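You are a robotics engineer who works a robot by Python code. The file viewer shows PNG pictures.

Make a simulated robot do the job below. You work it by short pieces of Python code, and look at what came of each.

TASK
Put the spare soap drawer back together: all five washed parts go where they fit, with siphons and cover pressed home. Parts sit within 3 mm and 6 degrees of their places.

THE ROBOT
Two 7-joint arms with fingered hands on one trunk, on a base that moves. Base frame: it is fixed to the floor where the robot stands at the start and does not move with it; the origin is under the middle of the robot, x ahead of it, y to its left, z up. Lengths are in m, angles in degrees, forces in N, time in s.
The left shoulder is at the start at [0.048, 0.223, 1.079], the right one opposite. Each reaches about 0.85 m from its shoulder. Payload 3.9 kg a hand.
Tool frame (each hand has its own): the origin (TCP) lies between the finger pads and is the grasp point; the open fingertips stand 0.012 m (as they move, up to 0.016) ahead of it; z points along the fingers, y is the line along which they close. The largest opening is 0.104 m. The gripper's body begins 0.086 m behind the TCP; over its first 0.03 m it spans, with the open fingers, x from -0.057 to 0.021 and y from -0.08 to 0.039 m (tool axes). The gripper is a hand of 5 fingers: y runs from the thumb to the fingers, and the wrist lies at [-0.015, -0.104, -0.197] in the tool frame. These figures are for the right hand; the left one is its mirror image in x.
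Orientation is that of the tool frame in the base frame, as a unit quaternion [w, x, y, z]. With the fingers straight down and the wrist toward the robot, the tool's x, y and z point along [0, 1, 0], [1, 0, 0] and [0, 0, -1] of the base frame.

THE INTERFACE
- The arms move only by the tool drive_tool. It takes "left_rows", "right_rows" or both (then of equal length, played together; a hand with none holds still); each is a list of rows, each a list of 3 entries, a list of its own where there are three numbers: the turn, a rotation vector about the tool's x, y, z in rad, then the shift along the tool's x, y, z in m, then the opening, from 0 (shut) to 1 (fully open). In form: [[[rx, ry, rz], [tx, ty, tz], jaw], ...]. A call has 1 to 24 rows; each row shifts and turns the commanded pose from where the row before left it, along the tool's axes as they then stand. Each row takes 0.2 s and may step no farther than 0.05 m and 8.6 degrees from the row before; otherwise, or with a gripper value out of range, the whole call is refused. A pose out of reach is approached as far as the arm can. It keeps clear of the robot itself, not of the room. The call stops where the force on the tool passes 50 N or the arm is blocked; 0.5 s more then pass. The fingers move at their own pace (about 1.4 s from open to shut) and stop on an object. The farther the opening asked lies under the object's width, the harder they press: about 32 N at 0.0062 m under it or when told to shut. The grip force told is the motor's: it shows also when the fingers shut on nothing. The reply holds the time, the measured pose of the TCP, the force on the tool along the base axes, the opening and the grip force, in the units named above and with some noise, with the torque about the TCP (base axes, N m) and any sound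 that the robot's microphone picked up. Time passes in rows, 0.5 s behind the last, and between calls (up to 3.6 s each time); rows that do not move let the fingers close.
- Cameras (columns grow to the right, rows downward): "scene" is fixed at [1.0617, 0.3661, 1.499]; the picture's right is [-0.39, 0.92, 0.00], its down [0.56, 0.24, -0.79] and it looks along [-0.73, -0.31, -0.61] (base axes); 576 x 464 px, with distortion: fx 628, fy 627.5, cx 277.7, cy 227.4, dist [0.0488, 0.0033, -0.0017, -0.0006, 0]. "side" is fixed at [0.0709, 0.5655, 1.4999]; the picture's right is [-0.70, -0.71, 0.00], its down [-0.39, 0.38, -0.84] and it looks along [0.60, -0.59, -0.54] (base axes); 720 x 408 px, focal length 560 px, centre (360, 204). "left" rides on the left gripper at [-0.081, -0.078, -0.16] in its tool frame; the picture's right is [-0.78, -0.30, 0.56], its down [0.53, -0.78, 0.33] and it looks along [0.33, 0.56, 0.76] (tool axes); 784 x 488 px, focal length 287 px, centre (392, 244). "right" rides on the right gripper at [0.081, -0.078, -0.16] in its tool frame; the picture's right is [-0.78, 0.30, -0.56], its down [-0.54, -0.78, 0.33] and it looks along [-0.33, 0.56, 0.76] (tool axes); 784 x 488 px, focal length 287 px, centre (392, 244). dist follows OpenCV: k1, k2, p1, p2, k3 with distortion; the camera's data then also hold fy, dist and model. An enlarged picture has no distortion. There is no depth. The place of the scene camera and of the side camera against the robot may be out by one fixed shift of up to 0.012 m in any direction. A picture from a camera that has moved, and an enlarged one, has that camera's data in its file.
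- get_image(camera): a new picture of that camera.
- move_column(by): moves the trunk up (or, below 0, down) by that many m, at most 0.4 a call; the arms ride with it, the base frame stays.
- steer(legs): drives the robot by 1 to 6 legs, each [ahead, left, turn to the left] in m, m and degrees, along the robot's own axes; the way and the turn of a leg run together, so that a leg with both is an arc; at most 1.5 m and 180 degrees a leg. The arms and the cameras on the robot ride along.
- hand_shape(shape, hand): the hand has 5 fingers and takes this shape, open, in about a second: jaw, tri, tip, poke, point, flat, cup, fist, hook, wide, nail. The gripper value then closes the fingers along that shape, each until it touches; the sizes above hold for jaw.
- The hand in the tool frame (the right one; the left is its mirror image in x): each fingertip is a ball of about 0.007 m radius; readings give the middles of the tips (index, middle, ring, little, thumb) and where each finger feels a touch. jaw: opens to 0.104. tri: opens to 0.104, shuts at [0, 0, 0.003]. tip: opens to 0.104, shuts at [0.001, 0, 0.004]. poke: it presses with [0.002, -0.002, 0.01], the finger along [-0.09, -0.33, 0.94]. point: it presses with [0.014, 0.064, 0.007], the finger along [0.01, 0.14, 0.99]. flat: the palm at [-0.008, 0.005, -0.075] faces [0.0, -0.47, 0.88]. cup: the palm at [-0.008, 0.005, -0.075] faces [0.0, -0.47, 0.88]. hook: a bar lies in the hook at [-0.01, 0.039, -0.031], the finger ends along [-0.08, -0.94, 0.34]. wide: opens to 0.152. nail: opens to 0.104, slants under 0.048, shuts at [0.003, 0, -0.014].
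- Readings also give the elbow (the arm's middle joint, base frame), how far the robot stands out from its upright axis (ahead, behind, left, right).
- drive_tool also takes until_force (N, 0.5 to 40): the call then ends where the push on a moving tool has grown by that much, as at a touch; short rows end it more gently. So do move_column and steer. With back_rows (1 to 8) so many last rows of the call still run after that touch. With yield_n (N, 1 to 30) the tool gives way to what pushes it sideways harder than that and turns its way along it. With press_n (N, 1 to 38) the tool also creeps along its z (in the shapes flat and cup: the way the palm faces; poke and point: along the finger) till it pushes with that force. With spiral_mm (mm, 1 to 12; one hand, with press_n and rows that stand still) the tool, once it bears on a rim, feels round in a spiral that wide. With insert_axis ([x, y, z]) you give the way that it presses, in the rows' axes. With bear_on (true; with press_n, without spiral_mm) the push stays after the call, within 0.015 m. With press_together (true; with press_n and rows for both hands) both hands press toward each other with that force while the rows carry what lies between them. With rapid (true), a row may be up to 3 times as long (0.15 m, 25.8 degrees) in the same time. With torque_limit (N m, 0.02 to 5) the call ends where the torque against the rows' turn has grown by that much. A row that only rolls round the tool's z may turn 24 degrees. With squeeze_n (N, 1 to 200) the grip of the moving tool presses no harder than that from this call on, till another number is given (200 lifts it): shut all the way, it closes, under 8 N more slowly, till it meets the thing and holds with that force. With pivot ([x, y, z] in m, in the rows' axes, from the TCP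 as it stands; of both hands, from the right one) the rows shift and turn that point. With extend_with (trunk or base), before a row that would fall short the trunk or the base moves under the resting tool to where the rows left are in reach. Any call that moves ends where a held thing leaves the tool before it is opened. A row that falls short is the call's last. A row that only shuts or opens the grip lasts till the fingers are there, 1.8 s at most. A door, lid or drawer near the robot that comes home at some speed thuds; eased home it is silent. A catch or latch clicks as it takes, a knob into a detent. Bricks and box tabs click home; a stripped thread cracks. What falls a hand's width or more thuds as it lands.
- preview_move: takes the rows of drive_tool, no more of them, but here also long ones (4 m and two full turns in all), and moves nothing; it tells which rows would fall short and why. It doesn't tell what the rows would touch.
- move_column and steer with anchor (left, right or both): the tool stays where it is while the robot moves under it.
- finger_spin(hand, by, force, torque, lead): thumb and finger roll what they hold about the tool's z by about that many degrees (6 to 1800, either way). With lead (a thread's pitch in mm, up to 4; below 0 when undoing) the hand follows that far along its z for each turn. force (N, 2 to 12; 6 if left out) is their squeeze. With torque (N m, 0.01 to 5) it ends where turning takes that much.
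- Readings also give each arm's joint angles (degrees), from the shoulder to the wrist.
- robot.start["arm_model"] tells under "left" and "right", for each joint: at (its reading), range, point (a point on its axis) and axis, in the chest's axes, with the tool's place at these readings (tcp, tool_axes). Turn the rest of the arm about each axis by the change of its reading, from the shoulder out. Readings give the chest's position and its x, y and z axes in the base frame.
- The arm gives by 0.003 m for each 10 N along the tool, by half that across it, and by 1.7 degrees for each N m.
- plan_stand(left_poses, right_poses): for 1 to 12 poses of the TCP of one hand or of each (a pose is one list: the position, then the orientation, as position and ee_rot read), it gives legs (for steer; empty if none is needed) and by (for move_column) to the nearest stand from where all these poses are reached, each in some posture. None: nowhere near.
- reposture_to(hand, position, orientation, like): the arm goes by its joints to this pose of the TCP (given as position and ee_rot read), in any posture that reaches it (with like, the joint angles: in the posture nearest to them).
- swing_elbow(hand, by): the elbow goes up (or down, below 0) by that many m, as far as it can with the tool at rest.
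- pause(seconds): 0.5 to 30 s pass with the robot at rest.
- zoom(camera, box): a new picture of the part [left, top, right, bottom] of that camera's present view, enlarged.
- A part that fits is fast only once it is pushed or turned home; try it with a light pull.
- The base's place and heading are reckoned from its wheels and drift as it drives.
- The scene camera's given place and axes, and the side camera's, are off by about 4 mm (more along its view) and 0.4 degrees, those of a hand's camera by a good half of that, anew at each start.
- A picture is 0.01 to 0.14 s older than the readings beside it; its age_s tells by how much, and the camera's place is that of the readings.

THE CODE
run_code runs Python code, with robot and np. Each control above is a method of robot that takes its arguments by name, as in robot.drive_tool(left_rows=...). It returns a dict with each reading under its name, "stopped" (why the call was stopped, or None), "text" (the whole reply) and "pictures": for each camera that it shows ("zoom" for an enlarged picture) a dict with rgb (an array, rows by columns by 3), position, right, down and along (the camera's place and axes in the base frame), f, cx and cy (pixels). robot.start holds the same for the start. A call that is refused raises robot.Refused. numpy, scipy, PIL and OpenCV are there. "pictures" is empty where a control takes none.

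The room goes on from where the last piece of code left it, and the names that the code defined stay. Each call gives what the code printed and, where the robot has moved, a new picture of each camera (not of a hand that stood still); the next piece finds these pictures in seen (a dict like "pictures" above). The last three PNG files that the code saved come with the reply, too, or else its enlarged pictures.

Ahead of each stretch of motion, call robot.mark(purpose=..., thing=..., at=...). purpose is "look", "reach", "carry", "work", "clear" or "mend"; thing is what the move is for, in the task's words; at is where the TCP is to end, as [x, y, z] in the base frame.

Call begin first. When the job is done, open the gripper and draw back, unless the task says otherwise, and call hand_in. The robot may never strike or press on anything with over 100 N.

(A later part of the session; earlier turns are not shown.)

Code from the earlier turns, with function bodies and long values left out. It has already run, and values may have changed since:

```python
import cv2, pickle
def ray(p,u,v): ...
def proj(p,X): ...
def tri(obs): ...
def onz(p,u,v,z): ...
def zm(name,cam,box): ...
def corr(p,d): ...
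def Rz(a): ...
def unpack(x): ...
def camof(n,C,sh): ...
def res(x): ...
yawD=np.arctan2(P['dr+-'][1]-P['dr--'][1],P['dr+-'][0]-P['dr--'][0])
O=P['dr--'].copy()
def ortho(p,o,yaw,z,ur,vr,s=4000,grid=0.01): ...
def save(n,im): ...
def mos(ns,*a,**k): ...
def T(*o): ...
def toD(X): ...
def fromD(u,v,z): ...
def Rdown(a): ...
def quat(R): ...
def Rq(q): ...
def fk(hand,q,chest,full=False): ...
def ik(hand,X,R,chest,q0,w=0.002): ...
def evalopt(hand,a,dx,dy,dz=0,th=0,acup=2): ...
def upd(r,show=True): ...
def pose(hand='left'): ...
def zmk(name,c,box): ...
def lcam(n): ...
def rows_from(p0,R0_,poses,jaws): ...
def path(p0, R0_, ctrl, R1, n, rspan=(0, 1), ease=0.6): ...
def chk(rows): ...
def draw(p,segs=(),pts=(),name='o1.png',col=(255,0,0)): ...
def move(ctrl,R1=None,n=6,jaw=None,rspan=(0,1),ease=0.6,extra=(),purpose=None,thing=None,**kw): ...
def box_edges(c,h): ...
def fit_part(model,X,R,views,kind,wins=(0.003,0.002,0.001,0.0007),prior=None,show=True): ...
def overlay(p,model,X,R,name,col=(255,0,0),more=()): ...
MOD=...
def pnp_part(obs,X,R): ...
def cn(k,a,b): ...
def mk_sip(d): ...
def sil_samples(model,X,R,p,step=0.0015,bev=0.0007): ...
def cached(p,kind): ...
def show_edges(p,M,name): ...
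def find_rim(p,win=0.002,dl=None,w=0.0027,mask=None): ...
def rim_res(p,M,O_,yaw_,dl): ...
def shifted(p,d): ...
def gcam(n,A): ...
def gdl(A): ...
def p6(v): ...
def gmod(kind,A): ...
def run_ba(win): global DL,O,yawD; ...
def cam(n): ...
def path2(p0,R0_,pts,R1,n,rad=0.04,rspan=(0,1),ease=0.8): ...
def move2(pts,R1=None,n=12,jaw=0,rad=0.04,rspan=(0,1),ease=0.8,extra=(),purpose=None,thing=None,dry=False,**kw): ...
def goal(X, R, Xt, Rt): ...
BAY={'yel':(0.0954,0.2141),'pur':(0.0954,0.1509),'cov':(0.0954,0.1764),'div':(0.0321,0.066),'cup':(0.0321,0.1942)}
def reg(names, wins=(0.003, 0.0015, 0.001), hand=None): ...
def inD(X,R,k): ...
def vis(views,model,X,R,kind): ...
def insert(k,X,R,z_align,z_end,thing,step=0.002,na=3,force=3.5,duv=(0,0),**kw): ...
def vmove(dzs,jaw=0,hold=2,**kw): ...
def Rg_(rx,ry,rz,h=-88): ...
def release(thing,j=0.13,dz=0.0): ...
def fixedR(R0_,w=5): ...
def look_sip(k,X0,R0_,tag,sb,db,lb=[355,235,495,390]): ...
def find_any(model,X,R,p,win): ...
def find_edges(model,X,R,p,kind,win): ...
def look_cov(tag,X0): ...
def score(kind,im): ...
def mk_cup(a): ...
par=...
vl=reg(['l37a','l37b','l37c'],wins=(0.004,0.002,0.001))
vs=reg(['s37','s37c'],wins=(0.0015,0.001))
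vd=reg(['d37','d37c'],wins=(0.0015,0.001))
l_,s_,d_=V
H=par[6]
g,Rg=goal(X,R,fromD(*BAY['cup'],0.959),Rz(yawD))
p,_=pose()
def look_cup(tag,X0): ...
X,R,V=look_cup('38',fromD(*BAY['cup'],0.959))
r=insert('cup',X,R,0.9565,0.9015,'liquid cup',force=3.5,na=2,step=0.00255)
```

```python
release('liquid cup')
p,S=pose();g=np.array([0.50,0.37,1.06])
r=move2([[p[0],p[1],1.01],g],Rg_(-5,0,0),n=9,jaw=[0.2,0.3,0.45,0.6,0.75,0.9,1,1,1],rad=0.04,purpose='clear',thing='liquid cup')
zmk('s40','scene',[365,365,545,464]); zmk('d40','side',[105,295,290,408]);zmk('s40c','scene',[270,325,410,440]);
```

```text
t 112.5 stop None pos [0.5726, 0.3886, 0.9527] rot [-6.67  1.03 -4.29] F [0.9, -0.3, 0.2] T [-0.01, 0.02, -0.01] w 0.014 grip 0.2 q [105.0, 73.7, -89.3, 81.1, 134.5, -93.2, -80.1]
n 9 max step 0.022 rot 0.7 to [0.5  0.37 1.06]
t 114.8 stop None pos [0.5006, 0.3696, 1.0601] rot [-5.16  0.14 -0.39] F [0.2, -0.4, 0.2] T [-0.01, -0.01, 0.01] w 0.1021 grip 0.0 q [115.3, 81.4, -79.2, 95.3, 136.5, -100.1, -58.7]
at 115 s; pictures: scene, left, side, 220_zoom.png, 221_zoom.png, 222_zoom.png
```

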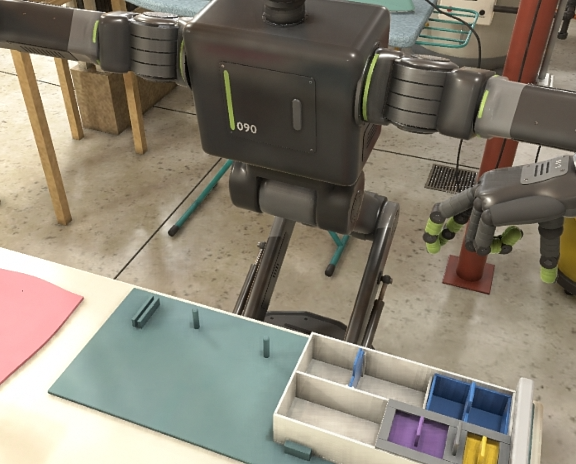

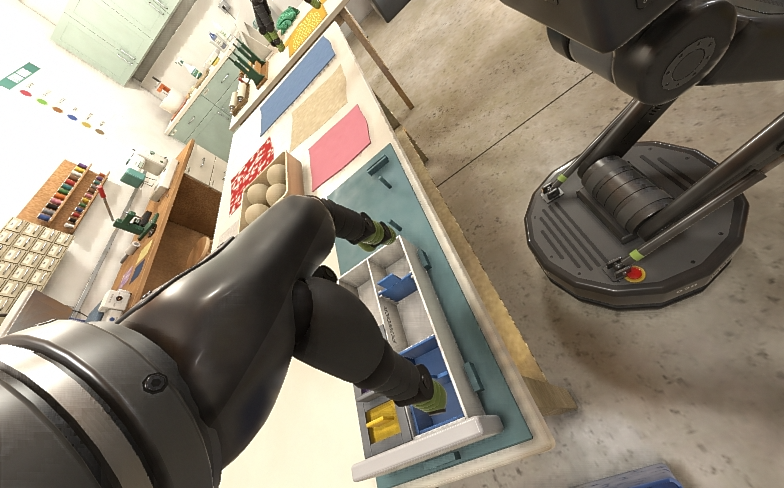

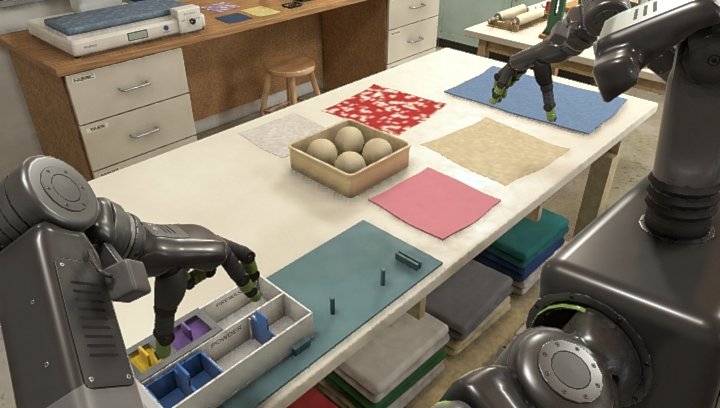

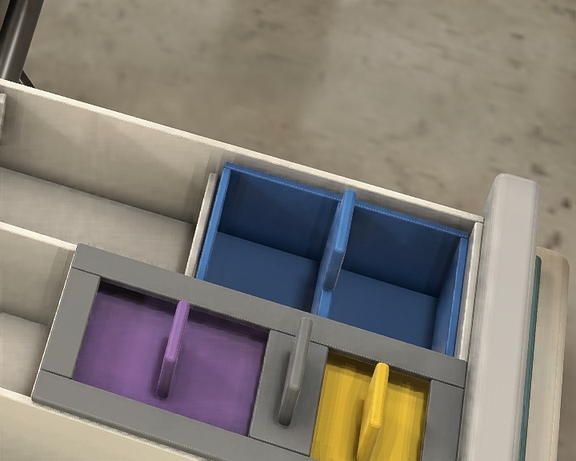

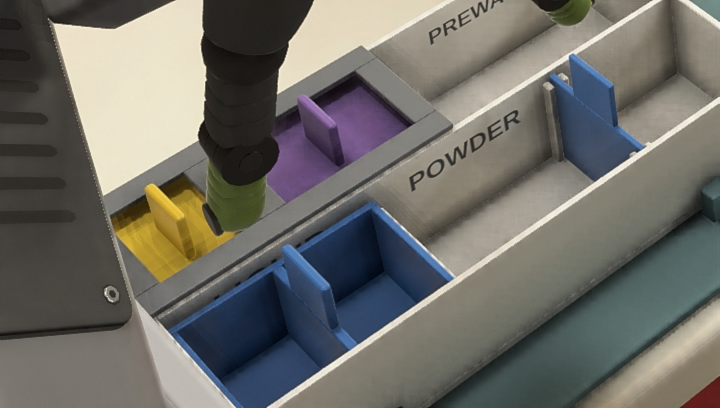

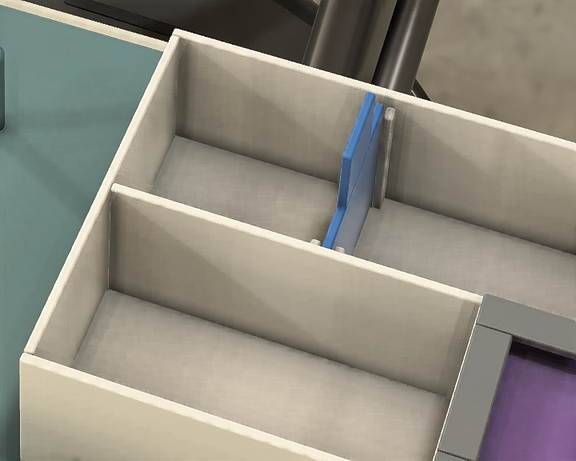

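```python
zmk('d40c','side',[200,268,325,360])
vs=reg(['s40','s40c'],wins=(0.0015,0.001));vd=reg(['d40','d40c'],wins=(0.0015,0.001))
def t2(a,b,sv=0): X,e=tri([(vs[sv],*a),(vd[0],*b)]);return toD(X)*1000
for k,(a,b,c,d,sv,ref) in {'pur':((184,303),(334,127),(171,359),(302,98),0,BAY['pur']),'yel':((383,367),(183,219),(375,425),(149,187),0,BAY['yel']),'cup':((349,192),(326,287),(334,250),(286,247),0,BAY['cup']),'div':((371,95),(611,85),(346,155),(573,55),1,BAY['div'])}.items():
    A,B=t2(a,b,sv),t2(c,d,sv);m=(A+B)/2
    print(k,'off mm',(m[:2]-np.array(ref)*1000).round(1),'tab top over rim',m[2].round(1),'yaw',np.degrees(np.arctan2(B[1]-A[1],B[0]-A[0])).round(1))
Xc2,Rc2=fit_part(MOD['cov'],fromD(*BAY['cov'],0.917),Rz(yawD),[vs[0],vd[0]],'any',wins=(0.001,0.0007));inD(Xc2,Rc2,'cov')
print('cup rim',t2((227,164),(455,278)),'cover corners',t2((78,244),(452,123)),t2((32,398),(360,46)))
print('floor',toD(T(('r2',208,144),('l4',137,243))[0])*1000)
save('o1.png',np.hstack([cv2.resize(robot.start['pictures']['side']['rgb'],None,fx=.8,fy=.8),cv2.resize(robot.get_image(camera='side')['pictures']['side']['rgb'],None,fx=.8,fy=.8)]))
```

```text
['s40', 's40c'] n 161 med 0.04 d mm [-0.3  0.2 -0.1] deg [0.08 0.04 0.02] ['b', 'e', 'f', 'm', 'n']
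['d40', 'd40c'] n 174 med 0.08 d mm [-1.1  0.4 -0. ] deg [-0.02  0.    0.07] ['b', 'f', 'm', 'n']
pur off mm [-0.6 -0.1] tab top over rim 14.9 yaw 0.4
yel off mm [-0.2 -0.1] tab top over rim 14.7 yaw 1.5
cup off mm [-0.3 -0.4] tab top over rim 15.1 yaw -1.7
div off mm [ 0.6 -0.6] tab top over rim 19.8 yaw -1.1
fit [0.6372 0.373  0.9169] rot [0.05 0.25 2.24] n [134, 143] med mm 0.028
  off bay mm [-0.09 -0.43] z 0.9169 rot [0.05 0.25 0.11]
cup rim [  4.8802 153.3956  -3.9701] cover corners [ 63.9301 112.2161   2.7965] [127.4357 112.5531   2.4386]
floor [125.1925 111.4267 -45.8574]
at 115 s; pictures: o1.png
```

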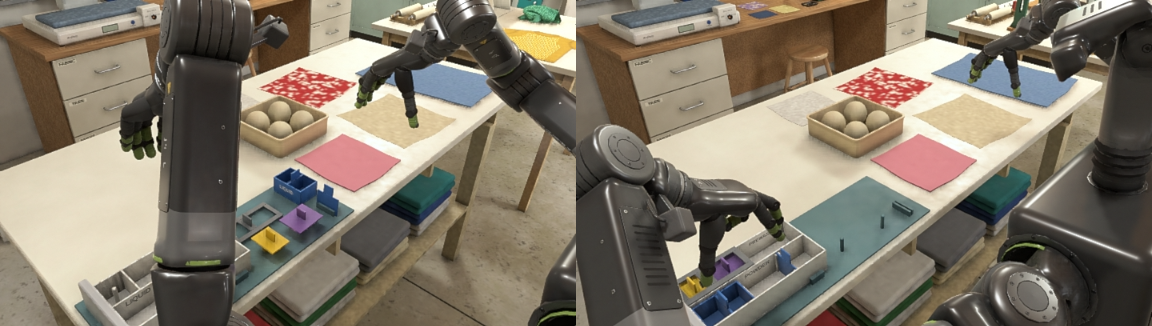

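Request:
hand_in()

```text
Handed in.
```

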